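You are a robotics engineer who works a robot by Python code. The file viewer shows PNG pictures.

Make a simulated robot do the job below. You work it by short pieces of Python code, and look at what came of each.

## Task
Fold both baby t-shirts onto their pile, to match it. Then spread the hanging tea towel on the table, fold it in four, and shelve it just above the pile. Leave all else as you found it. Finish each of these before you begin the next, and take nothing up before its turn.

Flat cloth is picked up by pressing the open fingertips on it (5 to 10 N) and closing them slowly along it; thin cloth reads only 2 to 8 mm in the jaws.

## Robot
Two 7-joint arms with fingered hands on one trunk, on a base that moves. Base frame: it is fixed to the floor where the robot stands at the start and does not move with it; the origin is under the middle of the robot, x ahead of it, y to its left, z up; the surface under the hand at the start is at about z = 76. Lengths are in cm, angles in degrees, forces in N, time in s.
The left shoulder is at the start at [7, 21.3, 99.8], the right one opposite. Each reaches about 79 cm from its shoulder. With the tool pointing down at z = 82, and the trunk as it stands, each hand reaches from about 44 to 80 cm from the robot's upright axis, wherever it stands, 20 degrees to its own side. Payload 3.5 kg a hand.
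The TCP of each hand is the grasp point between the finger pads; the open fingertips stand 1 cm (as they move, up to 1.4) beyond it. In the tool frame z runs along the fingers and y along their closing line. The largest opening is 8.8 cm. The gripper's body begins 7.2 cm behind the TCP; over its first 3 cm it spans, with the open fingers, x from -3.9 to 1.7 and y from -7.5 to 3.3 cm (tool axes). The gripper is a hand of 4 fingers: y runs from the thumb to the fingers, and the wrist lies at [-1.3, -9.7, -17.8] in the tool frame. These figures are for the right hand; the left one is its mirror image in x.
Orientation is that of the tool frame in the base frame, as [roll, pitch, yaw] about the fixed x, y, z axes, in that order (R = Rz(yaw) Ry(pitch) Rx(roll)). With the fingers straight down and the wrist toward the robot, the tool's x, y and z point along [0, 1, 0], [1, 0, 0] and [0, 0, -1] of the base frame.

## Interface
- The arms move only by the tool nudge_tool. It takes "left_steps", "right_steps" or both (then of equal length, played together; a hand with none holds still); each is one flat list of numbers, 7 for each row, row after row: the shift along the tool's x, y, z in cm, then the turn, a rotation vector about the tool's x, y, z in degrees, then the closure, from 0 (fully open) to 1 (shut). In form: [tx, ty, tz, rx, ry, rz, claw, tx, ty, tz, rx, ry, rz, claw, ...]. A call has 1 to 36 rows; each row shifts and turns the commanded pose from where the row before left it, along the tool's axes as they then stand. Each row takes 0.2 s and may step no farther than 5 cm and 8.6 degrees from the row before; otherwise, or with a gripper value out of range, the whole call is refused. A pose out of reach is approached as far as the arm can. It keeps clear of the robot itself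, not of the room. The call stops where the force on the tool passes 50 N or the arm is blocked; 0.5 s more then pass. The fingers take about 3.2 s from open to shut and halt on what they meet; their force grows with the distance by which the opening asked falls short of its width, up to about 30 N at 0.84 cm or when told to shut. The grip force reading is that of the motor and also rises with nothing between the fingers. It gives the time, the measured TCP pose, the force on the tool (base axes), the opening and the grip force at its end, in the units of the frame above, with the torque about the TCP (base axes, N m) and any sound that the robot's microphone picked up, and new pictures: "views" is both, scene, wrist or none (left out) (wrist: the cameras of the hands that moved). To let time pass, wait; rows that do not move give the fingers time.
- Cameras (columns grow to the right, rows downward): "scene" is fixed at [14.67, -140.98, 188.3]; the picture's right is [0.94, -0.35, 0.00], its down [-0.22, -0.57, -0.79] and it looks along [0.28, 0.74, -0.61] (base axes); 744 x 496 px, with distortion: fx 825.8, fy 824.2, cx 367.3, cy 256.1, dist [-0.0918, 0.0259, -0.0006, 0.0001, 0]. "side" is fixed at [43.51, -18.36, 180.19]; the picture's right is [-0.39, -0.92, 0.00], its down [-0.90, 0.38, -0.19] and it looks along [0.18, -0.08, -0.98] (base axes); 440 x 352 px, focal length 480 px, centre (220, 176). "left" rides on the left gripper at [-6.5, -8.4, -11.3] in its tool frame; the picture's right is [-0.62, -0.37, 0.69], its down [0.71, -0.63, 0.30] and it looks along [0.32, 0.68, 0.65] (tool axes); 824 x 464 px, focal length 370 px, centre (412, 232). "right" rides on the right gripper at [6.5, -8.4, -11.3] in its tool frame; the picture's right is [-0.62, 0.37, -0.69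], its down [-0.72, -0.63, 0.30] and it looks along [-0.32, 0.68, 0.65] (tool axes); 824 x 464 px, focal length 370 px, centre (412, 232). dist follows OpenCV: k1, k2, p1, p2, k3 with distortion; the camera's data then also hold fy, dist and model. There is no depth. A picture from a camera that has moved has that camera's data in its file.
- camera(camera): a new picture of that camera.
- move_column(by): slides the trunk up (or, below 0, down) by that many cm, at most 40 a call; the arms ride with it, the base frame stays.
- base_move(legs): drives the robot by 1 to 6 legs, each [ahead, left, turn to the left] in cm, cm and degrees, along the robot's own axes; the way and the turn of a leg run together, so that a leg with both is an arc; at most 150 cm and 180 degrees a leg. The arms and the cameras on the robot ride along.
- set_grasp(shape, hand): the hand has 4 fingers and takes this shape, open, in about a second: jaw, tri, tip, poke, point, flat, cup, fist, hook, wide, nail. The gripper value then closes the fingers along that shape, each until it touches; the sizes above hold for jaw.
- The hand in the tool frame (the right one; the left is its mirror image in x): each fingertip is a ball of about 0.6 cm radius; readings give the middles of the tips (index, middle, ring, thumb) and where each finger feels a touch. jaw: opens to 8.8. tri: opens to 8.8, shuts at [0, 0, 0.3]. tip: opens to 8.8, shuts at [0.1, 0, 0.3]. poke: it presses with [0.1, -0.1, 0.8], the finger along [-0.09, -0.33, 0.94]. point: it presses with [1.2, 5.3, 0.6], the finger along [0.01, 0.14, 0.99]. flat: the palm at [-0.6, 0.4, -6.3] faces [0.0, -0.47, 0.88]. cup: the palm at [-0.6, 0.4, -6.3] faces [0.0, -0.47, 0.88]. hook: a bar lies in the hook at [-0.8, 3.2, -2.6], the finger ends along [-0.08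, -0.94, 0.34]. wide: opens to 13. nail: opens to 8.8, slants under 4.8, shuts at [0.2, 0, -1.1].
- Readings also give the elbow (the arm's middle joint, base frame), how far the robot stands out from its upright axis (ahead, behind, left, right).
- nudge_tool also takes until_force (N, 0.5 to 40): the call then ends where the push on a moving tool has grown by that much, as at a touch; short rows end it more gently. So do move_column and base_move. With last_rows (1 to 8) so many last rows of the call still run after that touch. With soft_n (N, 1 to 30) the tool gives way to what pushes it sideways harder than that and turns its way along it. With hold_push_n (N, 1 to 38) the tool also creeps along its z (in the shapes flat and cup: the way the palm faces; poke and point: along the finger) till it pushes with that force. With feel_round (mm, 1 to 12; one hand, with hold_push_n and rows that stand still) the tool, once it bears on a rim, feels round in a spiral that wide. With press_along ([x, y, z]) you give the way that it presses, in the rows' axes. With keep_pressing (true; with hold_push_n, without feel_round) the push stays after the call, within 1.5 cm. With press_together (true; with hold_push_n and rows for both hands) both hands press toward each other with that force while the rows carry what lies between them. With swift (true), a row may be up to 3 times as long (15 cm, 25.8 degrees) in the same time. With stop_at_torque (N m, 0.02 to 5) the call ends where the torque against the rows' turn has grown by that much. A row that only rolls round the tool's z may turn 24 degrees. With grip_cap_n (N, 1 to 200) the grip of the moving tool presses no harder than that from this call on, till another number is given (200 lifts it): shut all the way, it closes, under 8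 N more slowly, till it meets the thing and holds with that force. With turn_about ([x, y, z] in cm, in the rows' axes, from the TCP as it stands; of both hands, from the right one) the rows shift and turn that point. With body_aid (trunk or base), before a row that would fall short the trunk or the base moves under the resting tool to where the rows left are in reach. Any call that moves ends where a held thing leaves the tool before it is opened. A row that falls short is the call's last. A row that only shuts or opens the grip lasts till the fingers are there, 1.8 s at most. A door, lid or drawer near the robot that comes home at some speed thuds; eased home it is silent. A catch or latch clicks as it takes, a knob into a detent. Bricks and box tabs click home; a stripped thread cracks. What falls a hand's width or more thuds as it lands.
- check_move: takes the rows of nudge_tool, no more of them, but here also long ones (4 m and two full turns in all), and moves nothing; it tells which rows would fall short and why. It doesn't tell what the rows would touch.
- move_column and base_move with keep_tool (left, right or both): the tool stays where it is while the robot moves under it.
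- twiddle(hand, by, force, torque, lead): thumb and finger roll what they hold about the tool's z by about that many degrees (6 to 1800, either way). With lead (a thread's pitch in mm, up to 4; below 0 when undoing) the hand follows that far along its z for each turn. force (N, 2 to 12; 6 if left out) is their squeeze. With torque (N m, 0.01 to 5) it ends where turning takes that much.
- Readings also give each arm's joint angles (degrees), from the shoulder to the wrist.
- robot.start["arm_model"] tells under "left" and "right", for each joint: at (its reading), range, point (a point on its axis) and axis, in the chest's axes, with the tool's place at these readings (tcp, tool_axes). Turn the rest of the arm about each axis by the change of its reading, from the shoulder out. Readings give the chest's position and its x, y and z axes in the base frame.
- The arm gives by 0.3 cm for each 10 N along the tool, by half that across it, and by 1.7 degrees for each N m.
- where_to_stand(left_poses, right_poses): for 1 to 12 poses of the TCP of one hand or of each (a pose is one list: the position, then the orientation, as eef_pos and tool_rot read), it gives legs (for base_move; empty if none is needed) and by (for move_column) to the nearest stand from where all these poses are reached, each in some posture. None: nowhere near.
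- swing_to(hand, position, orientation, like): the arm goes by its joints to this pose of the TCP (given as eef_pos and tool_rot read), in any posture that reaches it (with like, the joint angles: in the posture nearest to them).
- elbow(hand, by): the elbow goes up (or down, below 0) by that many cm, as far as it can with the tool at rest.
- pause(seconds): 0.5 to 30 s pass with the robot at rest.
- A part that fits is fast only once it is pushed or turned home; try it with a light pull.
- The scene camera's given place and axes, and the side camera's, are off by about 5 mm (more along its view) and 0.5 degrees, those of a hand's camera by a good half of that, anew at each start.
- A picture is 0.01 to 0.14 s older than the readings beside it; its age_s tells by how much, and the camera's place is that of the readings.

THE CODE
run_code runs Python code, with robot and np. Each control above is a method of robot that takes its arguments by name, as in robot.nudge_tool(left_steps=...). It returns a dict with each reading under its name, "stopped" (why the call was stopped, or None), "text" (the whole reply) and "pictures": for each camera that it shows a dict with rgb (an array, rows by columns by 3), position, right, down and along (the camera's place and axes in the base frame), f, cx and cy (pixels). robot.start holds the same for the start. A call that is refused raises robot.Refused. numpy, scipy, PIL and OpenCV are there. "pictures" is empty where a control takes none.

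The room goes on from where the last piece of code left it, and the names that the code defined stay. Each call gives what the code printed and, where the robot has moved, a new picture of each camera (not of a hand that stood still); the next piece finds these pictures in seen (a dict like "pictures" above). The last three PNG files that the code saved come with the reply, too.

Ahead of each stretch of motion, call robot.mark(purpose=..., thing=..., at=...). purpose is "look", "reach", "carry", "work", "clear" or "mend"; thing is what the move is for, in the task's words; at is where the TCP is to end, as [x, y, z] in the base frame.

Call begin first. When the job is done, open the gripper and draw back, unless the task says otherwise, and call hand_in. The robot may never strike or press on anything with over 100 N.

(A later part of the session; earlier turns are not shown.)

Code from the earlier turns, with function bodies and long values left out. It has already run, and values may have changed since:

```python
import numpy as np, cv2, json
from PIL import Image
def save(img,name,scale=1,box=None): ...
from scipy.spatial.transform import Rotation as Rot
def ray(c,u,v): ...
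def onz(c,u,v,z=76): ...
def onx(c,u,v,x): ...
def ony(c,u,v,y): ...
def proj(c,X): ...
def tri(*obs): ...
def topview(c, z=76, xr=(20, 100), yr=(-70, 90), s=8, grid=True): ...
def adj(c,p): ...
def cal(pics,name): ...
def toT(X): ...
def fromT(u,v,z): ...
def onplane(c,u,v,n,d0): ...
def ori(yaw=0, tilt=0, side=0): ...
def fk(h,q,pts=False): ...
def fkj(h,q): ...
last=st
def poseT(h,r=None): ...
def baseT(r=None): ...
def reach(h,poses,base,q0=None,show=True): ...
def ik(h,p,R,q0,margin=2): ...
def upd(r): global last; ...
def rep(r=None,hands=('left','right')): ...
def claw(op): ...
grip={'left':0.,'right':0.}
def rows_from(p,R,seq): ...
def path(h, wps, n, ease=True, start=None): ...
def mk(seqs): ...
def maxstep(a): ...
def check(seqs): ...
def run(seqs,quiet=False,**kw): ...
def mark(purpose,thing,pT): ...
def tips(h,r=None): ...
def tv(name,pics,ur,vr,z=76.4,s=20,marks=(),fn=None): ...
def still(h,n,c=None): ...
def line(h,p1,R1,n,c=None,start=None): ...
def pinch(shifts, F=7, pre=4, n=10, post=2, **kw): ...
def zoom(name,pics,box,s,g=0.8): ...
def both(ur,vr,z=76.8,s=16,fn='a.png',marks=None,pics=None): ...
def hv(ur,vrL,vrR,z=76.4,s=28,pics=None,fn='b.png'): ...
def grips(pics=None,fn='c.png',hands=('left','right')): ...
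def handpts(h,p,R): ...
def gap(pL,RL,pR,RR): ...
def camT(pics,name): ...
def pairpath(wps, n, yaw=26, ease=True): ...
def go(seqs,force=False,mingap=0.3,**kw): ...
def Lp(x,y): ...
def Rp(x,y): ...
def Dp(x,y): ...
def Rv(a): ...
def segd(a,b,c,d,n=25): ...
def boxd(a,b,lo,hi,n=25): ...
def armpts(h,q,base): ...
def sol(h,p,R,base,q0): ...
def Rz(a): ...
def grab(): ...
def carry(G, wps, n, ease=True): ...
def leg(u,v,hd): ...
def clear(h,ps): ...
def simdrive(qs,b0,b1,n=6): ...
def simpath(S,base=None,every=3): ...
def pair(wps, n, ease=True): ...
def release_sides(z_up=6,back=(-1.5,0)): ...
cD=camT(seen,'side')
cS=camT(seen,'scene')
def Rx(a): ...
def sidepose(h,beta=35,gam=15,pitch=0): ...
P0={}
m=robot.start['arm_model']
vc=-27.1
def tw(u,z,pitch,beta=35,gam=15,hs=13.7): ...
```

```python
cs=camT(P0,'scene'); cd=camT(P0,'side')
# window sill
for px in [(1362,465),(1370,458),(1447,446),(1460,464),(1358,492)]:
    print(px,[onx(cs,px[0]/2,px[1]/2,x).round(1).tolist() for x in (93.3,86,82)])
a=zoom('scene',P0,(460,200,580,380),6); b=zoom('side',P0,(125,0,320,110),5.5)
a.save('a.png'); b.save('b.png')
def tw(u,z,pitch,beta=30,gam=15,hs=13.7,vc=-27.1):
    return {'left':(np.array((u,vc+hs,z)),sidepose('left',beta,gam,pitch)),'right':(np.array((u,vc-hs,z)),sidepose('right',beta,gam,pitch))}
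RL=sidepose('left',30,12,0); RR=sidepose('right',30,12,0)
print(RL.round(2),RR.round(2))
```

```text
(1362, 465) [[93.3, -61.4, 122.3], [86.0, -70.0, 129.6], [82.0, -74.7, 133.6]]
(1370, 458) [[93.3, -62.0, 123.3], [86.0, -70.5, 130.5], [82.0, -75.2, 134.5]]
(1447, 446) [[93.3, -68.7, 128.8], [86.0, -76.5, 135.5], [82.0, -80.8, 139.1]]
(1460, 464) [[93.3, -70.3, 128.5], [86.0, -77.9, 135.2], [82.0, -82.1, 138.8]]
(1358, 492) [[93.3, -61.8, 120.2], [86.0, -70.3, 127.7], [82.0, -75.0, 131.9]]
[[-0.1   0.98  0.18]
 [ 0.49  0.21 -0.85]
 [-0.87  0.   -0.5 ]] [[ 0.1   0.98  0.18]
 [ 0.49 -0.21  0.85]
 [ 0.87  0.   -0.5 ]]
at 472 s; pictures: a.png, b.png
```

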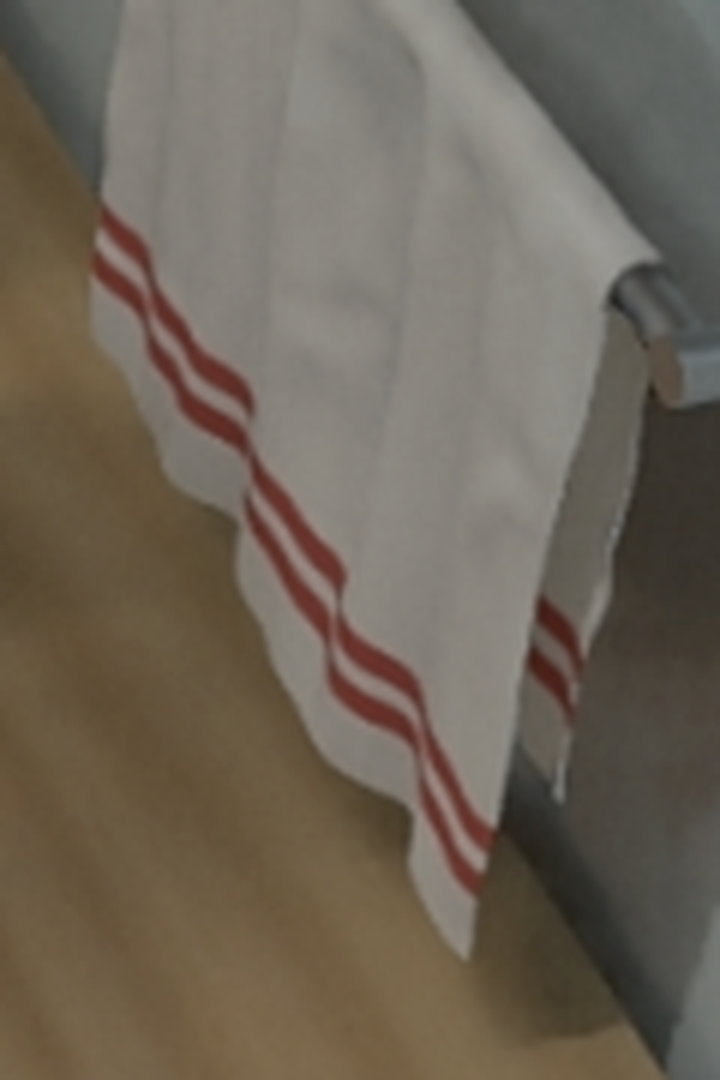

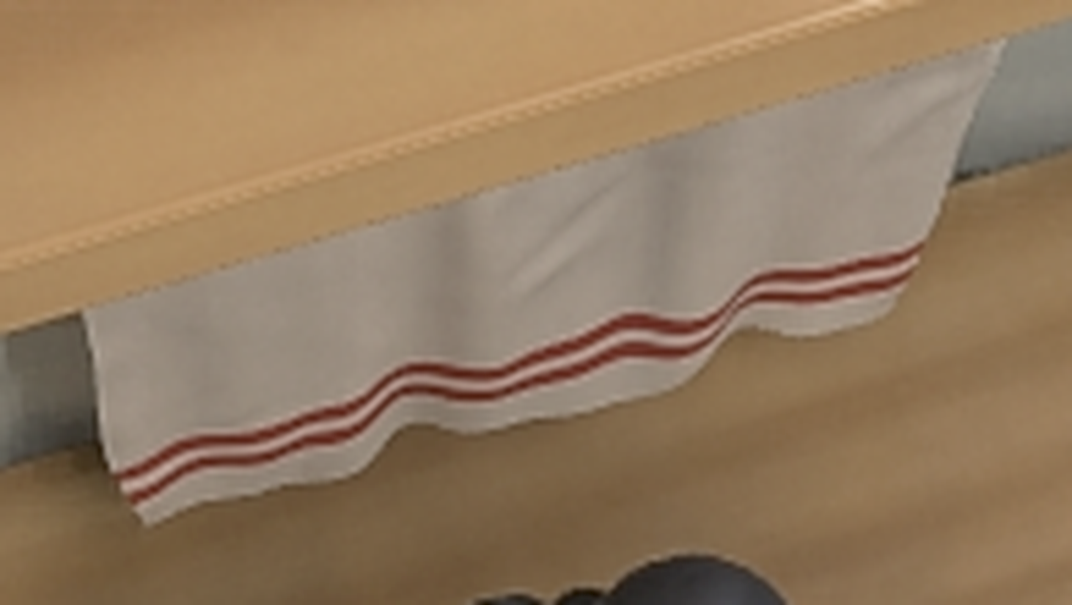

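```python
print(tri((cs,460+468/6,200+962/6),(cd,125+888/5.5,315/5.5)),tri((cs,460+92/6,200+335/6),(cd,125+146/5.5,525/5.5)))
GL=np.array([85.3,-13.5,85.2]); GR=np.array([85.3,-40.7,84.3]); c=claw(5)
S=dict(left=path('left',[((78,-2.5,90),Rot.from_matrix(np.array([poseT('left')[1],RL])).mean(weights=[0.35,0.65]).as_matrix(),c,0.55),(GL-6.5*RL[:,2],RL,c,1)],22),
       right=path('right',[((73,-35,91),Rot.from_matrix(np.array([poseT('right')[1],RR])).mean(weights=[0.4,0.6]).as_matrix(),c,0.45),((80,-47.5,89),RR,c,0.8),(GR-6.5*RR[:,2],RR,c,1)],22))
check(S); simpath(S)
mark('reach','tea towel',GL)
r=go(S,views='both')
```

```text
(array([ 85.6, -42.2,  81.1]), [0.15, 0.15]) (array([ 85.1, -11.3,  82.8]), [0.03, 0.03])
{'left_steps': (np.float64(0.95), np.float64(7.87)), 'right_steps': (np.float64(2.89), np.float64(7.17))}
every row is in reach
left fingertips at the last pose, as now bent (base frame): [[85.5, -16.0, 88.8], [85.3, -15.4, 87.6], [85.2, -14.3, 86.4], [80.5, -16.3, 88.4]]
right fingertips at the last pose, as now bent (base frame): [[81.8, -54.1, 87.8], [81.6, -54.8, 86.5], [81.3, -55.7, 85.6], [77.1, -52.9, 87.4]]
left min clear [17.8 14.8 48.5  7.9] err 0.0 [105, 47, 72, 70, 17, -19, -14]
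right min clear [57.9 56.5 95.7 14.3] err 0.0 [111, 44, 56, 73, 6, -16, -4]
gap (np.float64(6.4), 6, 6)
t 477.7 stopped None base [ 14.9 -28.6   0.1  94.9]
  left [84.1  -8.09 88.53] z [ 0.18 -0.85 -0.5 ] y [0.98 0.21 0.  ] F [-0.5, 0.3, 0.0] open 4.91 grip 0.0 q [104, 49, 75, 72, 20, -17, -16]
  right [ 84.03 -46.4   87.55] z [ 0.18  0.85 -0.49] y [ 0.98 -0.21 -0.  ] F [0.4, -0.2, -0.4] open 4.92 grip 0.0 q [117, 41, 44, 76, -3, -15, 3]
at 478 s; pictures: scene, right, left, side
```

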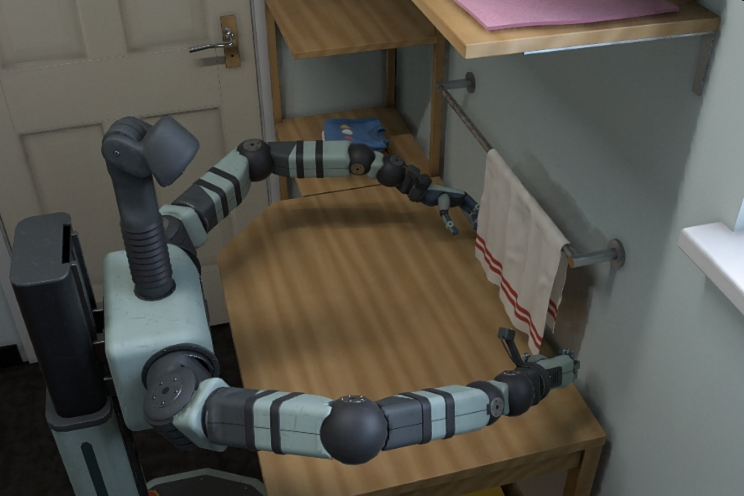

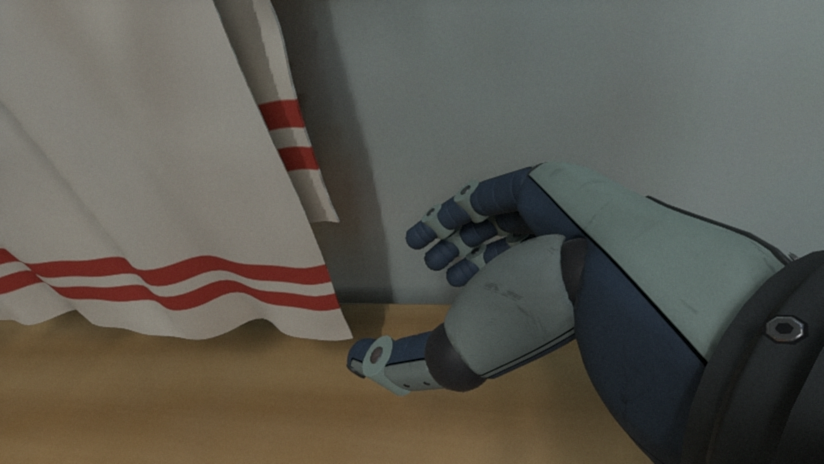

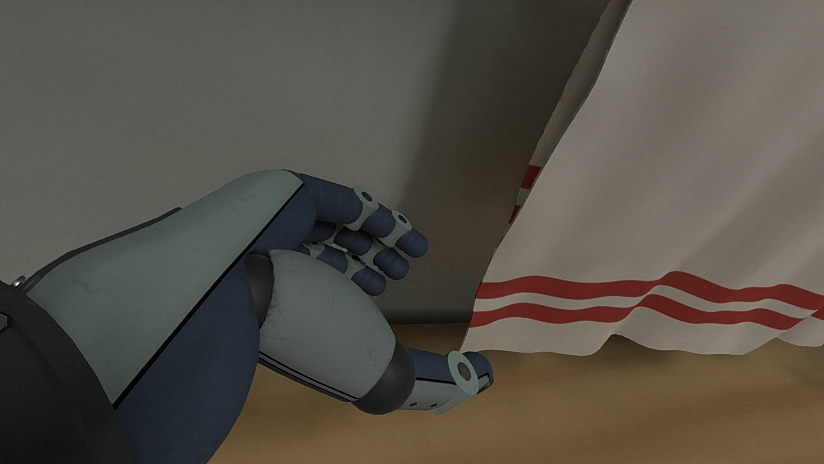

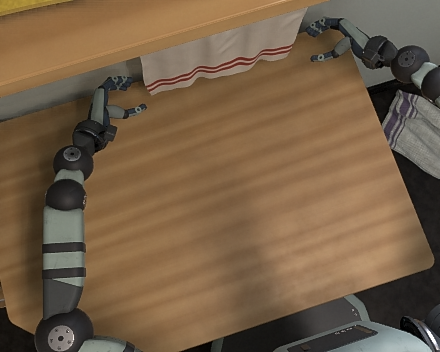

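```python
P=last['pictures']; cl=camT(P,'left'); cr=camT(P,'right')
print('BR',tri((cr,353,339),(cs,460+468/6,200+962/6)),tri((cr,353,339),(cd,125+888/5.5,315/5.5),(cs,460+468/6,200+962/6)))
print('BR upper stripe top',tri((cr,326,266),(cs,460+497/6,200+828/6),(cd,125+921/5.5,243/5.5)))
print('back corner',tri((cr,339,222),(cs,460+560/6,200+803/6)))
print('BL',tri((cl,460,351),(cs,460+92/6,200+335/6),(cd,125+146/5.5,525/5.5)))
print('BL upper stripe top',tri((cl,481,282),(cs,460+102/6,200+205/6),(cd,125+113/5.5,475/5.5)))
print(tips('left').round(1),tips('right').round(1))
```

```text
BR (array([ 86.9, -40.5,  79.5]), [0.23, 0.23]) (array([ 85.6, -42. ,  81.5]), [0.51, 0.25, 0.41])
BR upper stripe top (array([ 85.4, -42.5,  87.6]), [0.39, 0.37, 0.18])
back corner (array([ 87.5, -42.7,  88.4]), [0.41, 0.41])
BL (array([ 85.2, -11.3,  82.9]), [0.21, 0.14, 0.07])
BL upper stripe top (array([ 85.3, -10.9,  88.3]), [0.23, 0.14, 0.1])
[[87.2 -7.8 88.8]
 [87.1 -7.3 87.6]
 [86.8 -6.3 86.7]
 [81.1 -9.  88.5]] [[ 87.2 -46.6  87.9]
 [ 87.  -47.2  86.5]
 [ 86.8 -48.1  85.5]
 [ 80.9 -45.6  87.5]]
at 478 s; pictures: none, as the robot has not moved
```

```python
GL=np.array([85.4,-13.4,85.0]); GR=np.array([85.3,-40.0,83.9]); c=claw(5); c2=claw(3.6)
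S=dict(left=path('left',[(GL-3*RL[:,2]+[0.3,0,-0.3],RL,c,0.5),(GL,RL,c2,1)],9),
       right=path('right',[(GR-3*RR[:,2]+[0.4,0,-0.3],RR,c,0.5),(GR,RR,c2,1)],9))
r=go(S,views='both')
```

```text
gap (np.float64(25.5), 8, 8)
t 479.9 stopped None base [ 14.9 -28.6   0.1  94.9]
  left [ 85.37 -13.49  84.95] z [ 0.18 -0.85 -0.5 ] y [0.98 0.21 0.  ] F [-0.5, 0.0, -0.1] open 3.49 grip 0.0 q [99, 43, 75, 72, 16, -11, -14]
  right [ 85.35 -39.94  83.88] z [ 0.18  0.85 -0.5 ] y [ 0.98 -0.21  0.  ] F [0.1, -0.2, -0.5] open 3.58 grip 0.1 q [111, 33, 46, 74, -4, -7, 5]
at 480 s; pictures: scene, right, left, side
```

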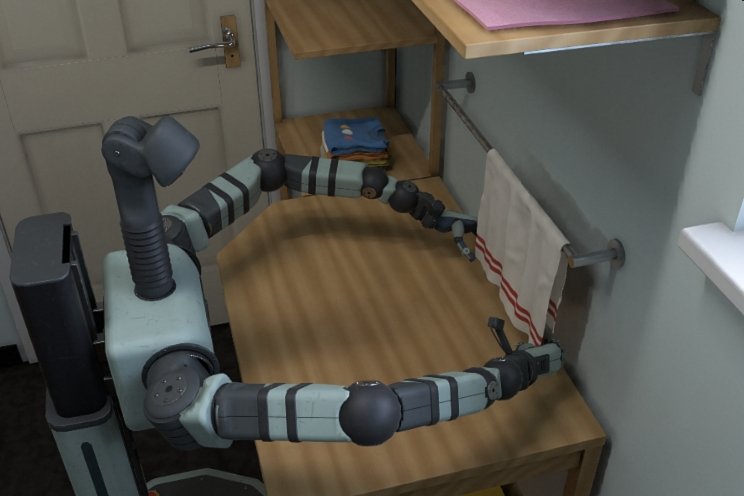

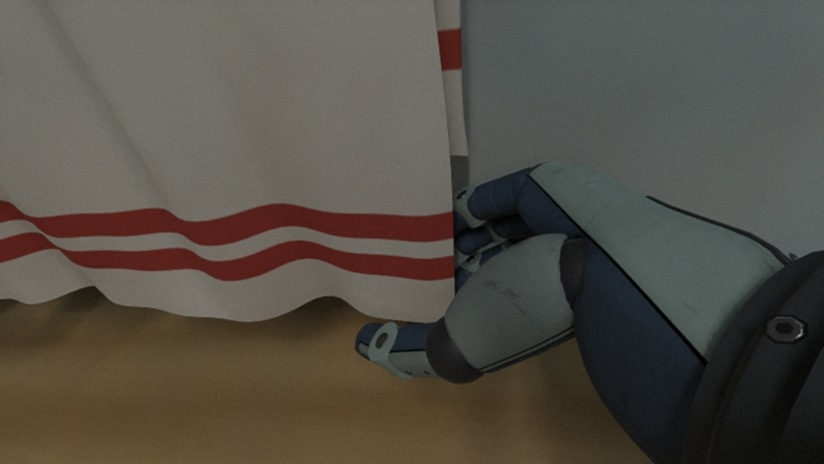

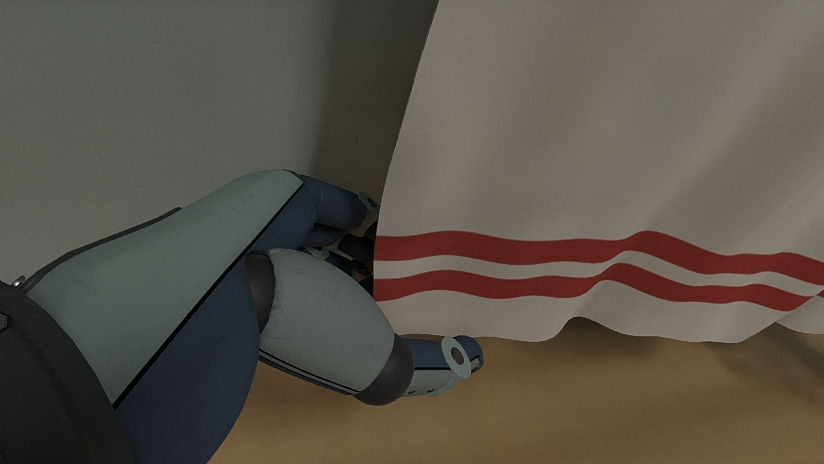

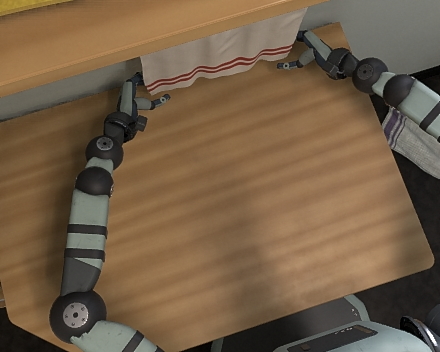

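```python
pl,Rl=poseT('left'); pr,Rr=poseT('right')
S=dict(left=path('left',[(pl,Rl,claw(2.4),3),(pl,Rl,1,9),(pl,Rl,1,11)],11,ease=False),
       right=path('right',[(pr+[0,-0.1,0.8],Rr,claw(2.4),3),(pr+[0,-0.1,0.8],Rr,1,9),(pr+[0,-0.1,0.8],Rr,1,11)],11,ease=False))
r=go(S,views='both',grip_cap_n=16)
print(r['text'])
```

```text
gap (np.float64(25.4), 8, 8)
t 485.0 stopped None base [ 14.9 -28.6   0.1  94.9]
  left [ 85.37 -13.47  84.96] z [ 0.18 -0.85 -0.5 ] y [0.98 0.21 0.  ] F [-0.3, 0.1, 0.3] open 0.0 grip 15.8 q [99, 43, 75, 72, 16, -11, -14]
  right [ 85.33 -40.05  84.63] z [ 0.18  0.85 -0.5 ] y [ 0.98 -0.21  0.  ] F [0.4, 0.0, -0.7] open 0.74 grip 15.6 q [112, 33, 46, 74, -4, -7, 6]
time_s: 485.0
left_eef_pos: [83.77, -21.25, 84.96]
left_tool_rot: [180.0, 59.9, 96.8]
left_ft_force: [-0.3, 0.1, 0.3]
left_mean force: [-0.57, 0.15, -0.09]
left_torque: [0.02, 0.01, 0.01]
left_opening: 0.0
left_grasp_force: 15.8
left_shape: jaw
left_fingertips: [[-0.37, 0.68, 0.35], [0.87, 0.11, 0.3], [2.3, -0.14, 0.03], [-0.19, -0.22, 0.09]]
left_joint angles: [98.8, 42.8, 75.0, 71.5, 15.8, -11.3, -14.5]
left_elbow: [46.01, 6.4, 97.78]
right_eef_pos: [81.29, -47.72, 84.63]
right_tool_rot: [179.8, -59.9, 72.8]
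right_ft_force: [0.4, 0.0, -0.7]
right_mean force: [0.31, 0.01, -0.61]
right_torque: [0.03, 0.01, -0.02]
right_opening: 0.74
right_grasp_force: 15.6
right_shape: jaw
right_fingertips: [[0.52, 0.77, 0.21], [-1.04, 0.8, 0.18], [-2.28, 0.62, -0.02], [-0.06, 0.05, -0.08]]
right_joint angles: [111.8, 33.3, 45.9, 74.1, -3.7, -7.4, 5.5]
right_elbow: [40.41, -68.39, 102.7]
left joints allow a turn about the tool's z of: [60.0, -60.0]
right joints allow a turn about the tool's z of: [70.0, -60.0]
trunk travel left (down, up): [-51.3, 32.7]
robot x, y, heading: [12.23, -29.87, -5.2]
stands out: [74.0, 26.0, 46.0, 44.0]
chest position: [12.47, -29.94, 94.92]
chest axes: [[0.9957, -0.0925, -0.0041], [0.0925, 0.9957, -0.0001], [0.0041, -0.0003, 1.0]]
stops so far: 1
at 485 s; pictures: scene, right, left, side
```

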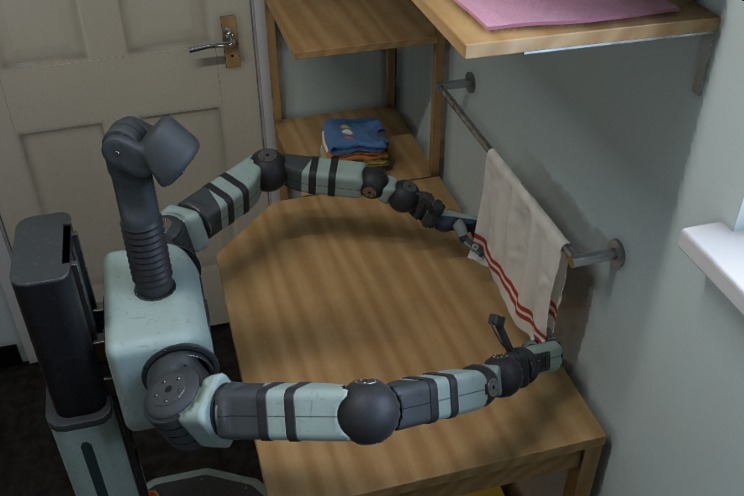

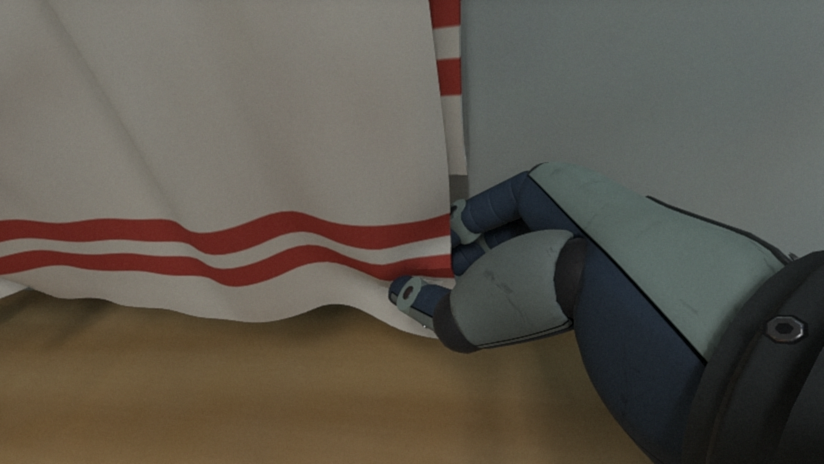

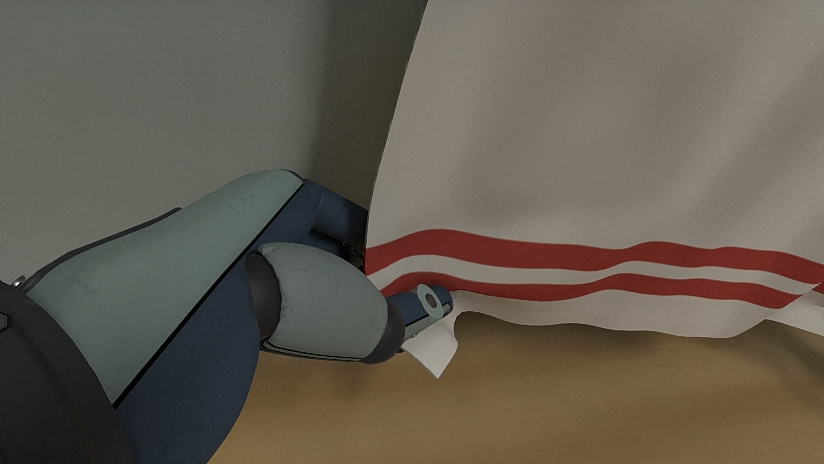

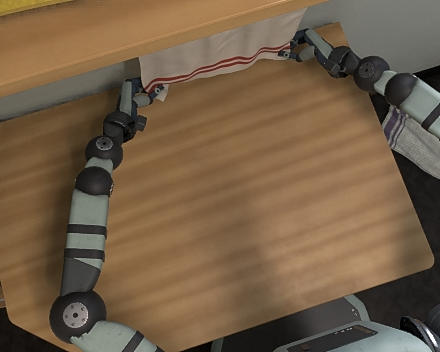

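```python
HS=13.3; VC=-26.8
def tp(wps,n,ease=True,vc=None):
    # (u,z,pitch,gam,t[,halfsep]) for both side pinches
    vc=VC if vc is None else vc
    L=[((w[0],vc+(w[5] if len(w)>5 else HS),w[1]),sidepose('left',30,w[3],w[2]),grip['left'],w[4]) for w in wps]
    R=[((w[0],vc-(w[5] if len(w)>5 else HS),w[1]),sidepose('right',30,w[3],w[2]),grip['right'],w[4]) for w in wps]
    return dict(left=path('left',L,n,ease),right=path('right',R,n,ease))
S=tp([(75,87,-15,12,0.3),(65,95,-30,12,0.62),(56,106,-40,12,1)],20)
check(S); simpath(S)
mark('carry','tea towel',(47,VC,127))
r=go(S,views='both')
```

```text
{'left_steps': (np.float64(2.66), np.float64(2.92)), 'right_steps': (np.float64(2.64), np.float64(2.92))}
every row is in reach
left fingertips at the last pose, as now bent (base frame): [[55.3, -18.9, 105.7], [53.7, -18.1, 105.5], [53.1, -17.2, 104.7], [54.7, -18.6, 106.2]]
right fingertips at the last pose, as now bent (base frame): [[52.9, -44.9, 105.7], [51.9, -45.5, 104.8], [50.9, -46.2, 104.2], [52.0, -45.1, 106.0]]
left min clear [31.8 20.1 47.3 15.4] err 0.0 [154, 53, 71, 101, 69, -48, 26]
right min clear [ 78.4  78.2 113.9  15.9] err 0.0 [151, 50, 75, 104, 65, -46, 34]
gap (np.float64(25.5), 8, 8)
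t 490.5 stopped None base [ 14.9 -28.6   0.1  95. ]
  left [ 55.94 -13.38 106.07] z [-0.19 -0.85 -0.49] y [ 0.75  0.2  -0.63] F [-0.5, 0.2, 0.1] open 0.0 grip 16.4 q [152, 54, 75, 102, 72, -48, 25]
  right [ 55.88 -40.05 106.01] z [-0.19  0.85 -0.5 ] y [ 0.75 -0.21 -0.63] F [0.6, 0.0, -0.4] open 0.71 grip 15.4 q [158, 49, 65, 106, 57, -48, 37]
at 491 s; pictures: scene, right, left, side
```

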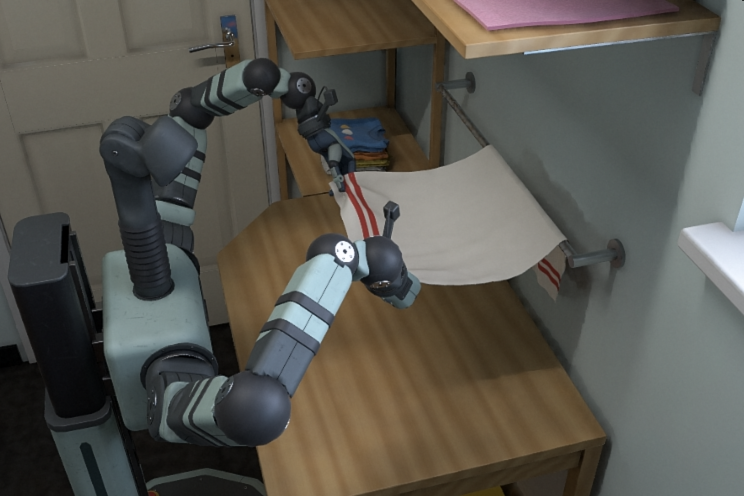

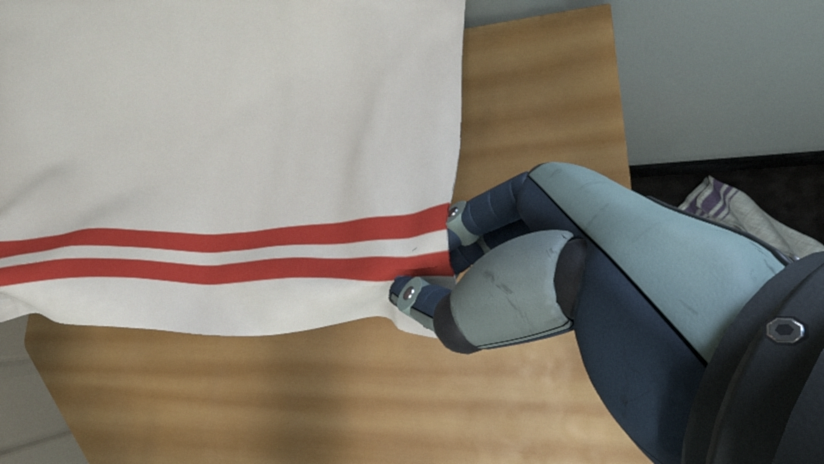

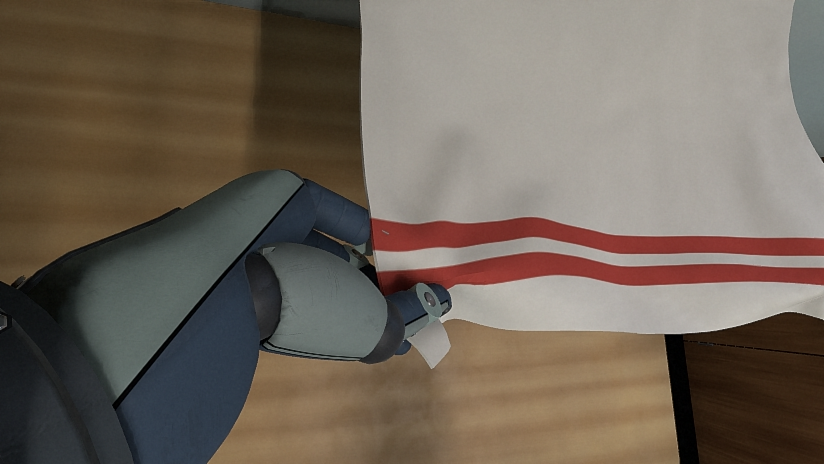

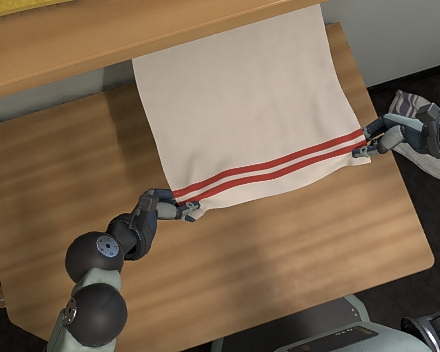

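```python
r=upd(robot.move_column(by=22)); rep(r)
```

```text
t 494.1 stopped None base [ 1.490e+01 -2.860e+01  1.000e-01  1.169e+02]
  left [ 56.08 -13.36 127.91] z [-0.19 -0.85 -0.49] y [ 0.75  0.2  -0.63] F [-0.3, -0.1, 0.5] open 0.0 grip 16.1 q [152, 54, 75, 102, 72, -48, 25]
  right [ 55.97 -40.11 127.82] z [-0.19  0.84 -0.5 ] y [ 0.75 -0.21 -0.63] F [0.5, -0.2, -0.3] open 0.71 grip 16.6 q [158, 49, 65, 106, 57, -48, 37]
at 494 s; pictures: scene, right, left, side
```

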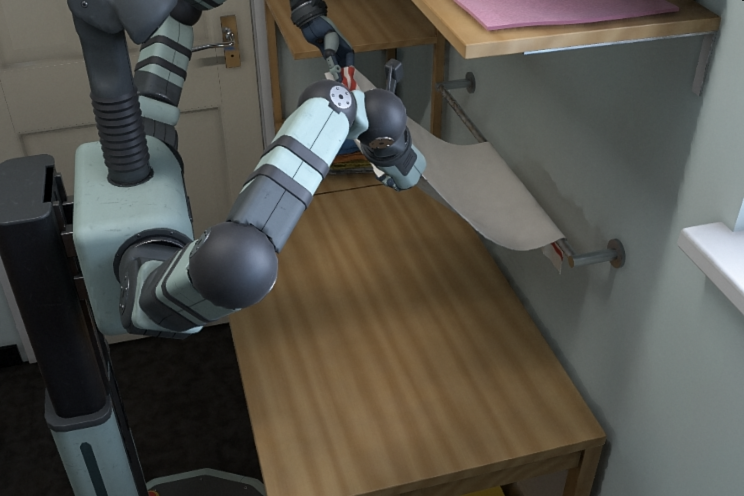

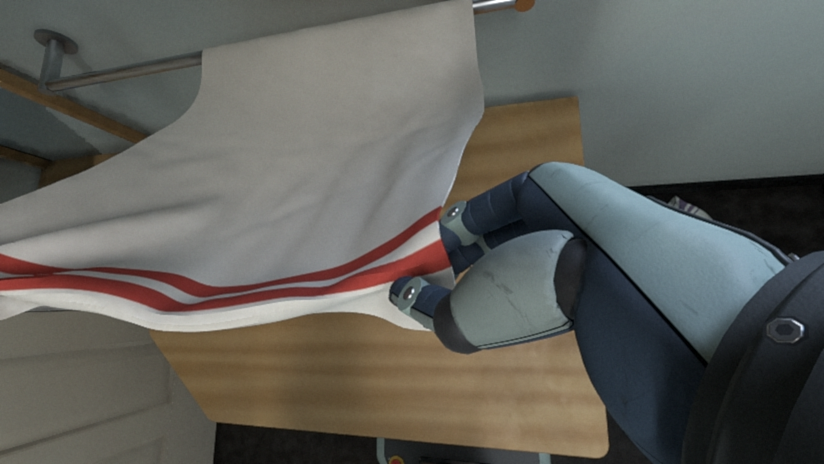

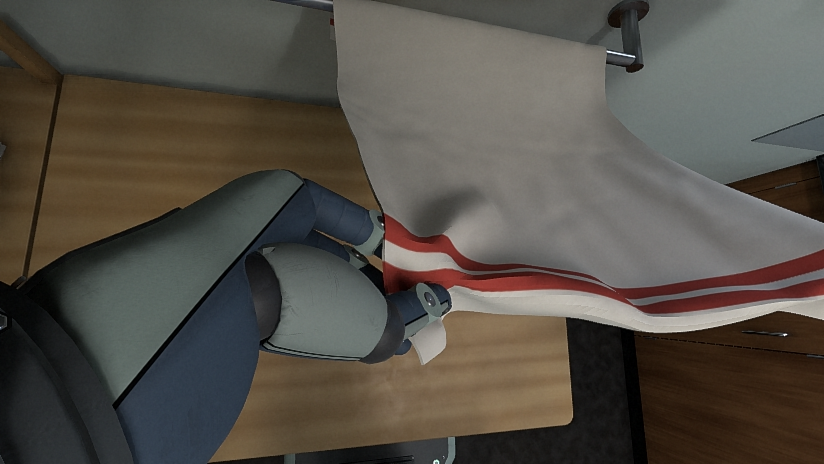

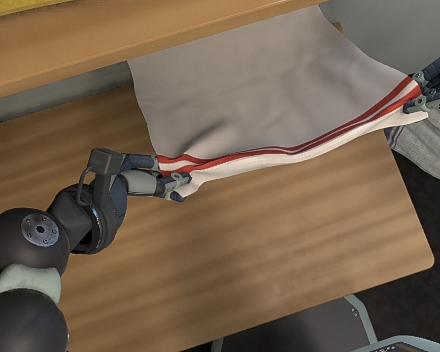

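```python
S=tp([(50,128,-40,12,1)],8)
check(S); simpath(S)
r=go(S,views='both')
```

```text
{'left_steps': (np.float64(0.94), np.float64(0.05)), 'right_steps': (np.float64(0.92), np.float64(0.05))}
every row is in reach
left fingertips at the last pose, as now bent (base frame): [[49.3, -18.5, 127.6], [47.7, -17.6, 127.6], [46.9, -16.8, 126.9], [48.6, -18.1, 128.2]]
right fingertips at the last pose, as now bent (base frame): [[46.9, -44.3, 127.8], [46.0, -44.9, 127.0], [44.8, -45.6, 126.4], [46.0, -44.5, 128.2]]
left min clear [45.8 31.  54.  40.6] err 0.0 [157, 60, 79, 113, 73, -50, 34]
right min clear [ 85.5  81.7 114.5  40.7] err 0.0 [153, 57, 83, 116, 69, -47, 42]
gap (np.float64(25.5), 8, 8)
t 496.6 stopped None base [ 1.490e+01 -2.860e+01  1.000e-01  1.169e+02]
  left [ 49.93 -13.47 128.07] z [-0.18 -0.84 -0.5 ] y [ 0.75  0.21 -0.63] F [-0.4, -0.3, -0.2] open 0.0 grip 16.0 q [157, 60, 80, 114, 74, -50, 34]
  right [ 49.96 -40.08 128.14] z [-0.18  0.85 -0.5 ] y [ 0.75 -0.21 -0.63] F [0.4, 0.0, -0.5] open 0.71 grip 16.2 q [157, 56, 80, 116, 66, -48, 44]
at 497 s; pictures: scene, right, left, side
```

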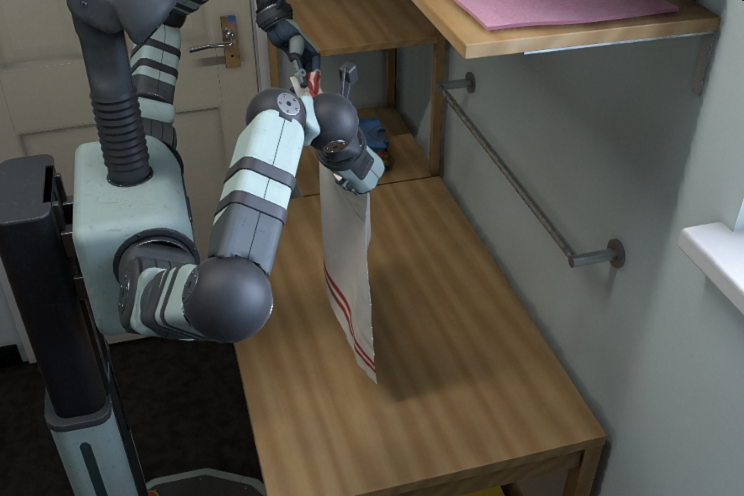

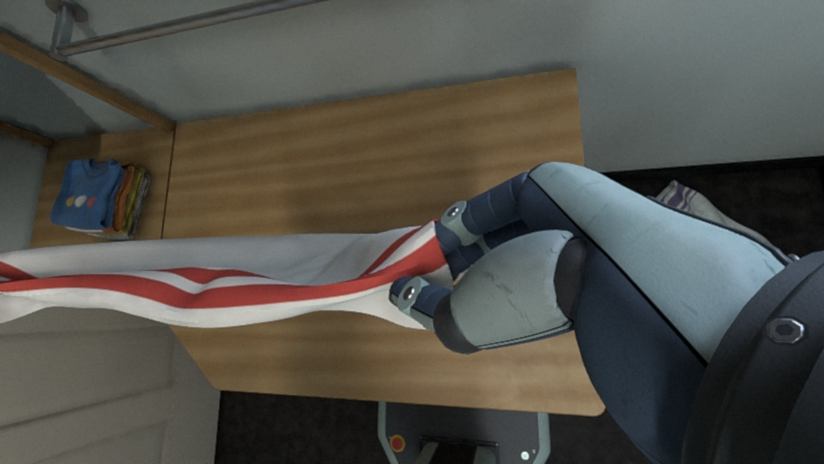

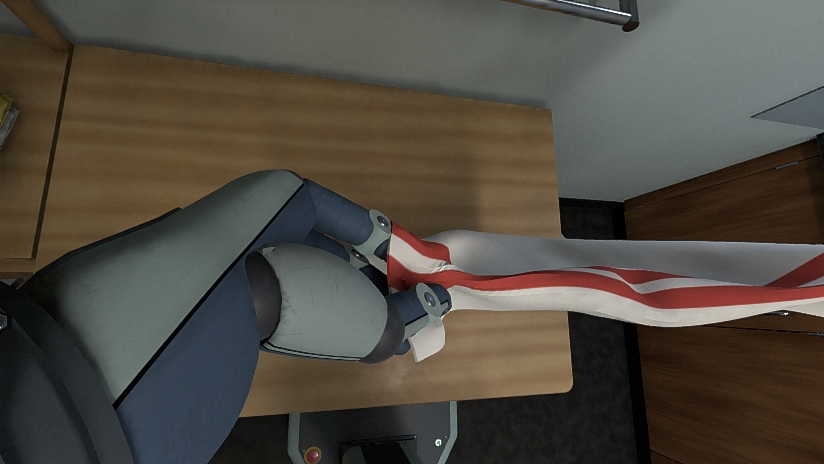

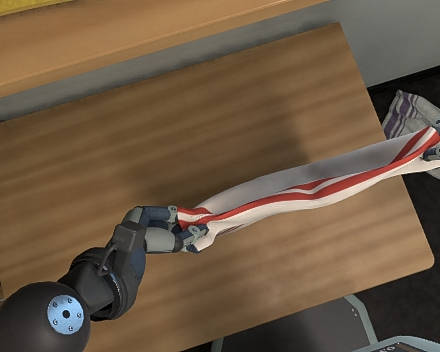

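```python
P={**robot.camera(camera='scene')['pictures'],**robot.camera(camera='side')['pictures']}
cs=camT(P,'scene')
zoom('scene',P,(280,130,420,410),4).save('a.png')
for v in (-42,-43,-44): print(ony(cs,377,384,v).round(1))
print(ony(cs,326,293,-11).round(1))
for (u,z,pt,g) in [(83,125,-20,12),(83,123,-25,12),(82,124,-30,12)]:
    for h,s in (('left',1),('right',-1)):
        q,e,ps=sol(h,(u,VC+s*HS,z),sidepose(h,30,g,pt),baseT(),last[h+'_joint angles']); print(h,(u,z,pt),round(e,2),q.round(0),ps[5].round(0),clear(h,ps))
```

```text
[ 55.  -42.   83.2]
[ 54.7 -43.   84.3]
[ 54.4 -44.   85.4]
[ 52.7 -11.   79.4]
left (83, 125, -20) 0.01 [126.  22.  52.  42.  32. -52.   9.] [ 74.   0. 137.] [29.8 31.4 67.5 21.4]
right (83, 125, -20) 0.01 [127.  20.  53.  46.  30. -48.  14.] [ 74. -54. 137.] [ 77.9  80.4 114.5  21.5]
left (83, 123, -25) 0.01 [125.  20.  48.  39.  30. -57.  13.] [ 75.   0. 135.] [29.3 31.6 68.2 19.7]
right (83, 123, -25) 0.01 [125.  18.  49.  43.  29. -53.  17.] [ 75. -54. 135.] [ 77.8  80.  114.5  19.9]
left (82, 124, -30) 0.01 [126.  17.  42.  35.  26. -66.  20.] [ 75.   0. 137.] [29.3 32.8 69.5 21.2]
right (82, 124, -30) 0.01 [126.  15.  44.  38.  26. -62.  24.] [ 75. -54. 137.] [ 77.8  80.4 114.5  21.3]
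at 500 s; pictures: a.png
```

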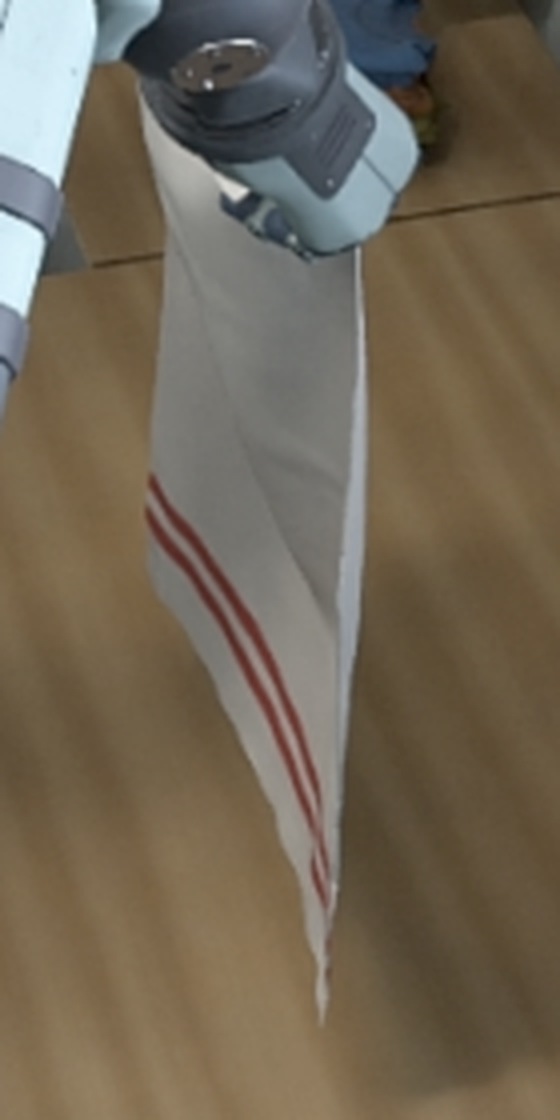

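```python
S=tp([(66,127,-33,12,0.5),(81,124,-25,12,1)],20)
check(S); simpath(S)
mark('carry','tea towel',(38,VC,80.5))
r=go(S,views='both')
P={**robot.camera(camera='scene')['pictures']}
zoom('scene',P,(400,120,640,400),3.5).save('a.png')
```

```text
{'left_steps': (np.float64(1.95), np.float64(1.0)), 'right_steps': (np.float64(1.95), np.float64(1.0))}
every row is in reach
left fingertips at the last pose, as now bent (base frame): [[80.4, -21.5, 124.0], [78.8, -20.6, 123.5], [78.3, -19.8, 122.6], [79.5, -21.1, 124.3]]
right fingertips at the last pose, as now bent (base frame): [[77.9, -47.2, 124.1], [77.2, -47.8, 123.0], [76.2, -48.5, 122.2], [76.9, -47.4, 124.2]]
left min clear [30.2 30.3 55.2 21.4] err 0.0 [127, 23, 55, 45, 41, -52, 6]
right min clear [ 78.1  80.3 114.5  21.5] err 0.0 [127, 22, 58, 48, 41, -48, 9]
gap (np.float64(25.5), 8, 8)
t 507.0 stopped None base [ 1.490e+01 -2.860e+01  1.000e-01  1.169e+02]
  left [ 80.99 -13.6  124.27] z [-0.05 -0.85 -0.53] y [ 0.89  0.2  -0.41] F [-0.8, 0.0, 0.1] open 0.0 grip 16.0 q [128, 25, 57, 46, 44, -51, 4]
  right [ 80.93 -40.05 124.2 ] z [-0.05  0.85 -0.52] y [ 0.89 -0.2  -0.41] F [0.5, 0.0, -0.7] open 0.64 grip 15.3 q [129, 23, 58, 52, 40, -46, 11]
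at 507 s; pictures: scene, right, left, side, a.png
```

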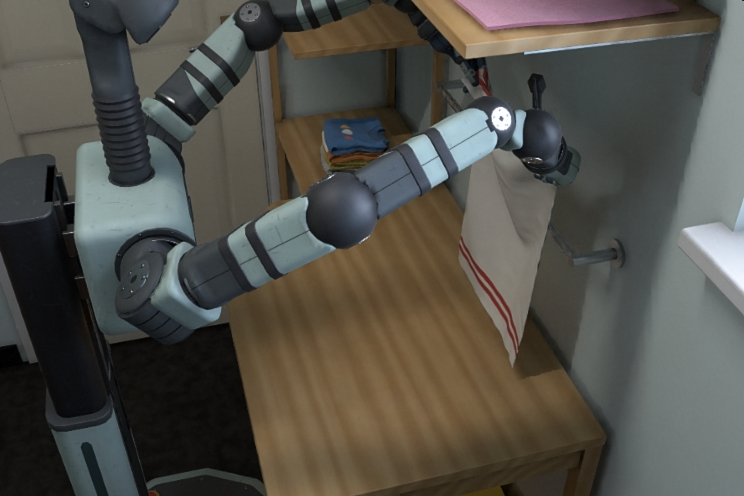

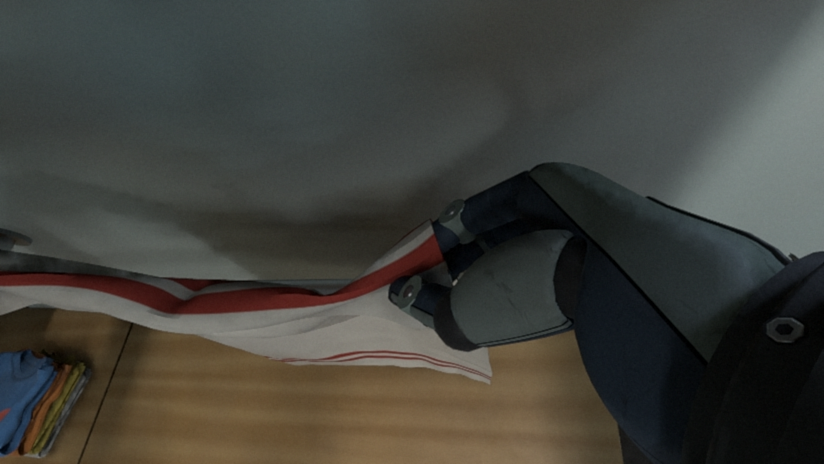

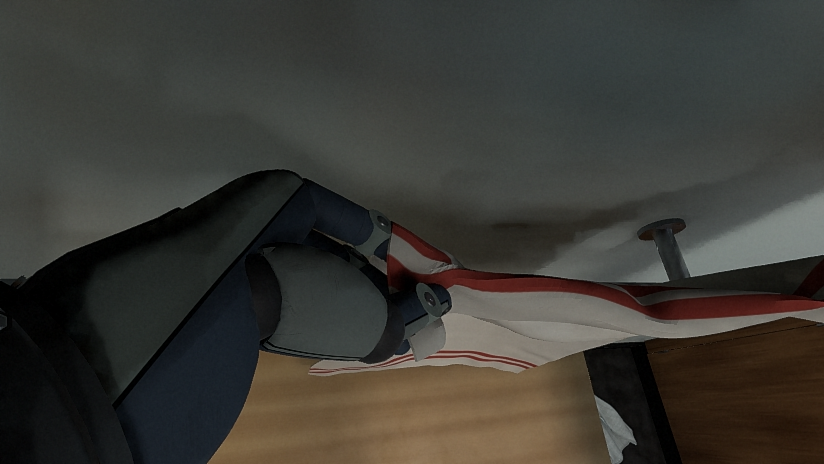

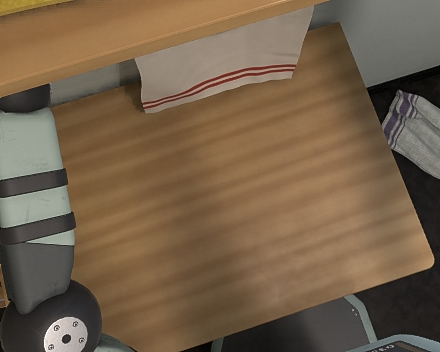

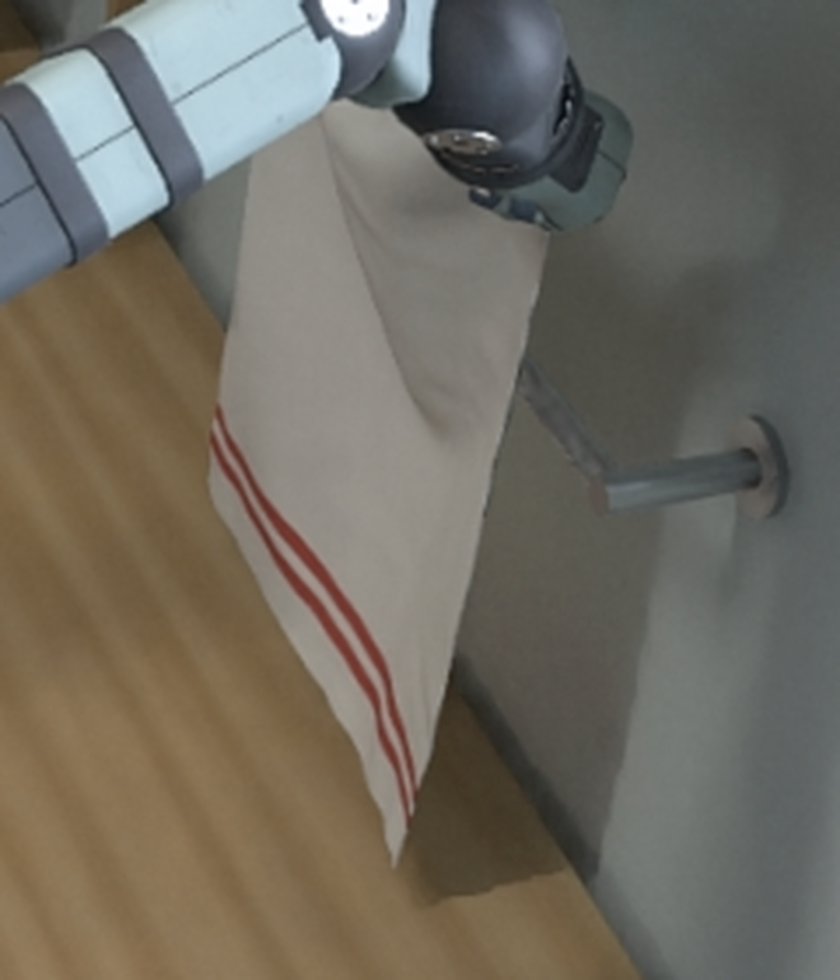

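```python
P={**robot.camera(camera='scene')['pictures'],**robot.camera(camera='side')['pictures'],**robot.camera(camera='left')['pictures'],**robot.camera(camera='right')['pictures']}
zoom('scene',P,(440,220,560,400),5).save('a.png'); zoom('side',P,(125,30,325,130),5).save('b.png')
Image.fromarray(np.vstack([P['left']['rgb'][280:420],P['right']['rgb'][280:420]])).save('c.png')
cs=camT(P,'scene'); cd=camT(P,'side'); cl=camT(P,'left'); cr=camT(P,'right')
print(tri((cs,400+394/3.5,120+868/3.5),(cd,292,79),(cr,490,382)))
print(tri((cs,400+210/3.5,120+490/3.5),(cd,145,113),(cl,308,374)))
```

```text
(array([ 81. , -41.3,  79.9]), [0.3, 0.74, 0.92])
(array([82.7, -8.8, 80.4]), [0.04, 0.06, 0.07])
at 508 s; pictures: a.png, b.png, c.png
```

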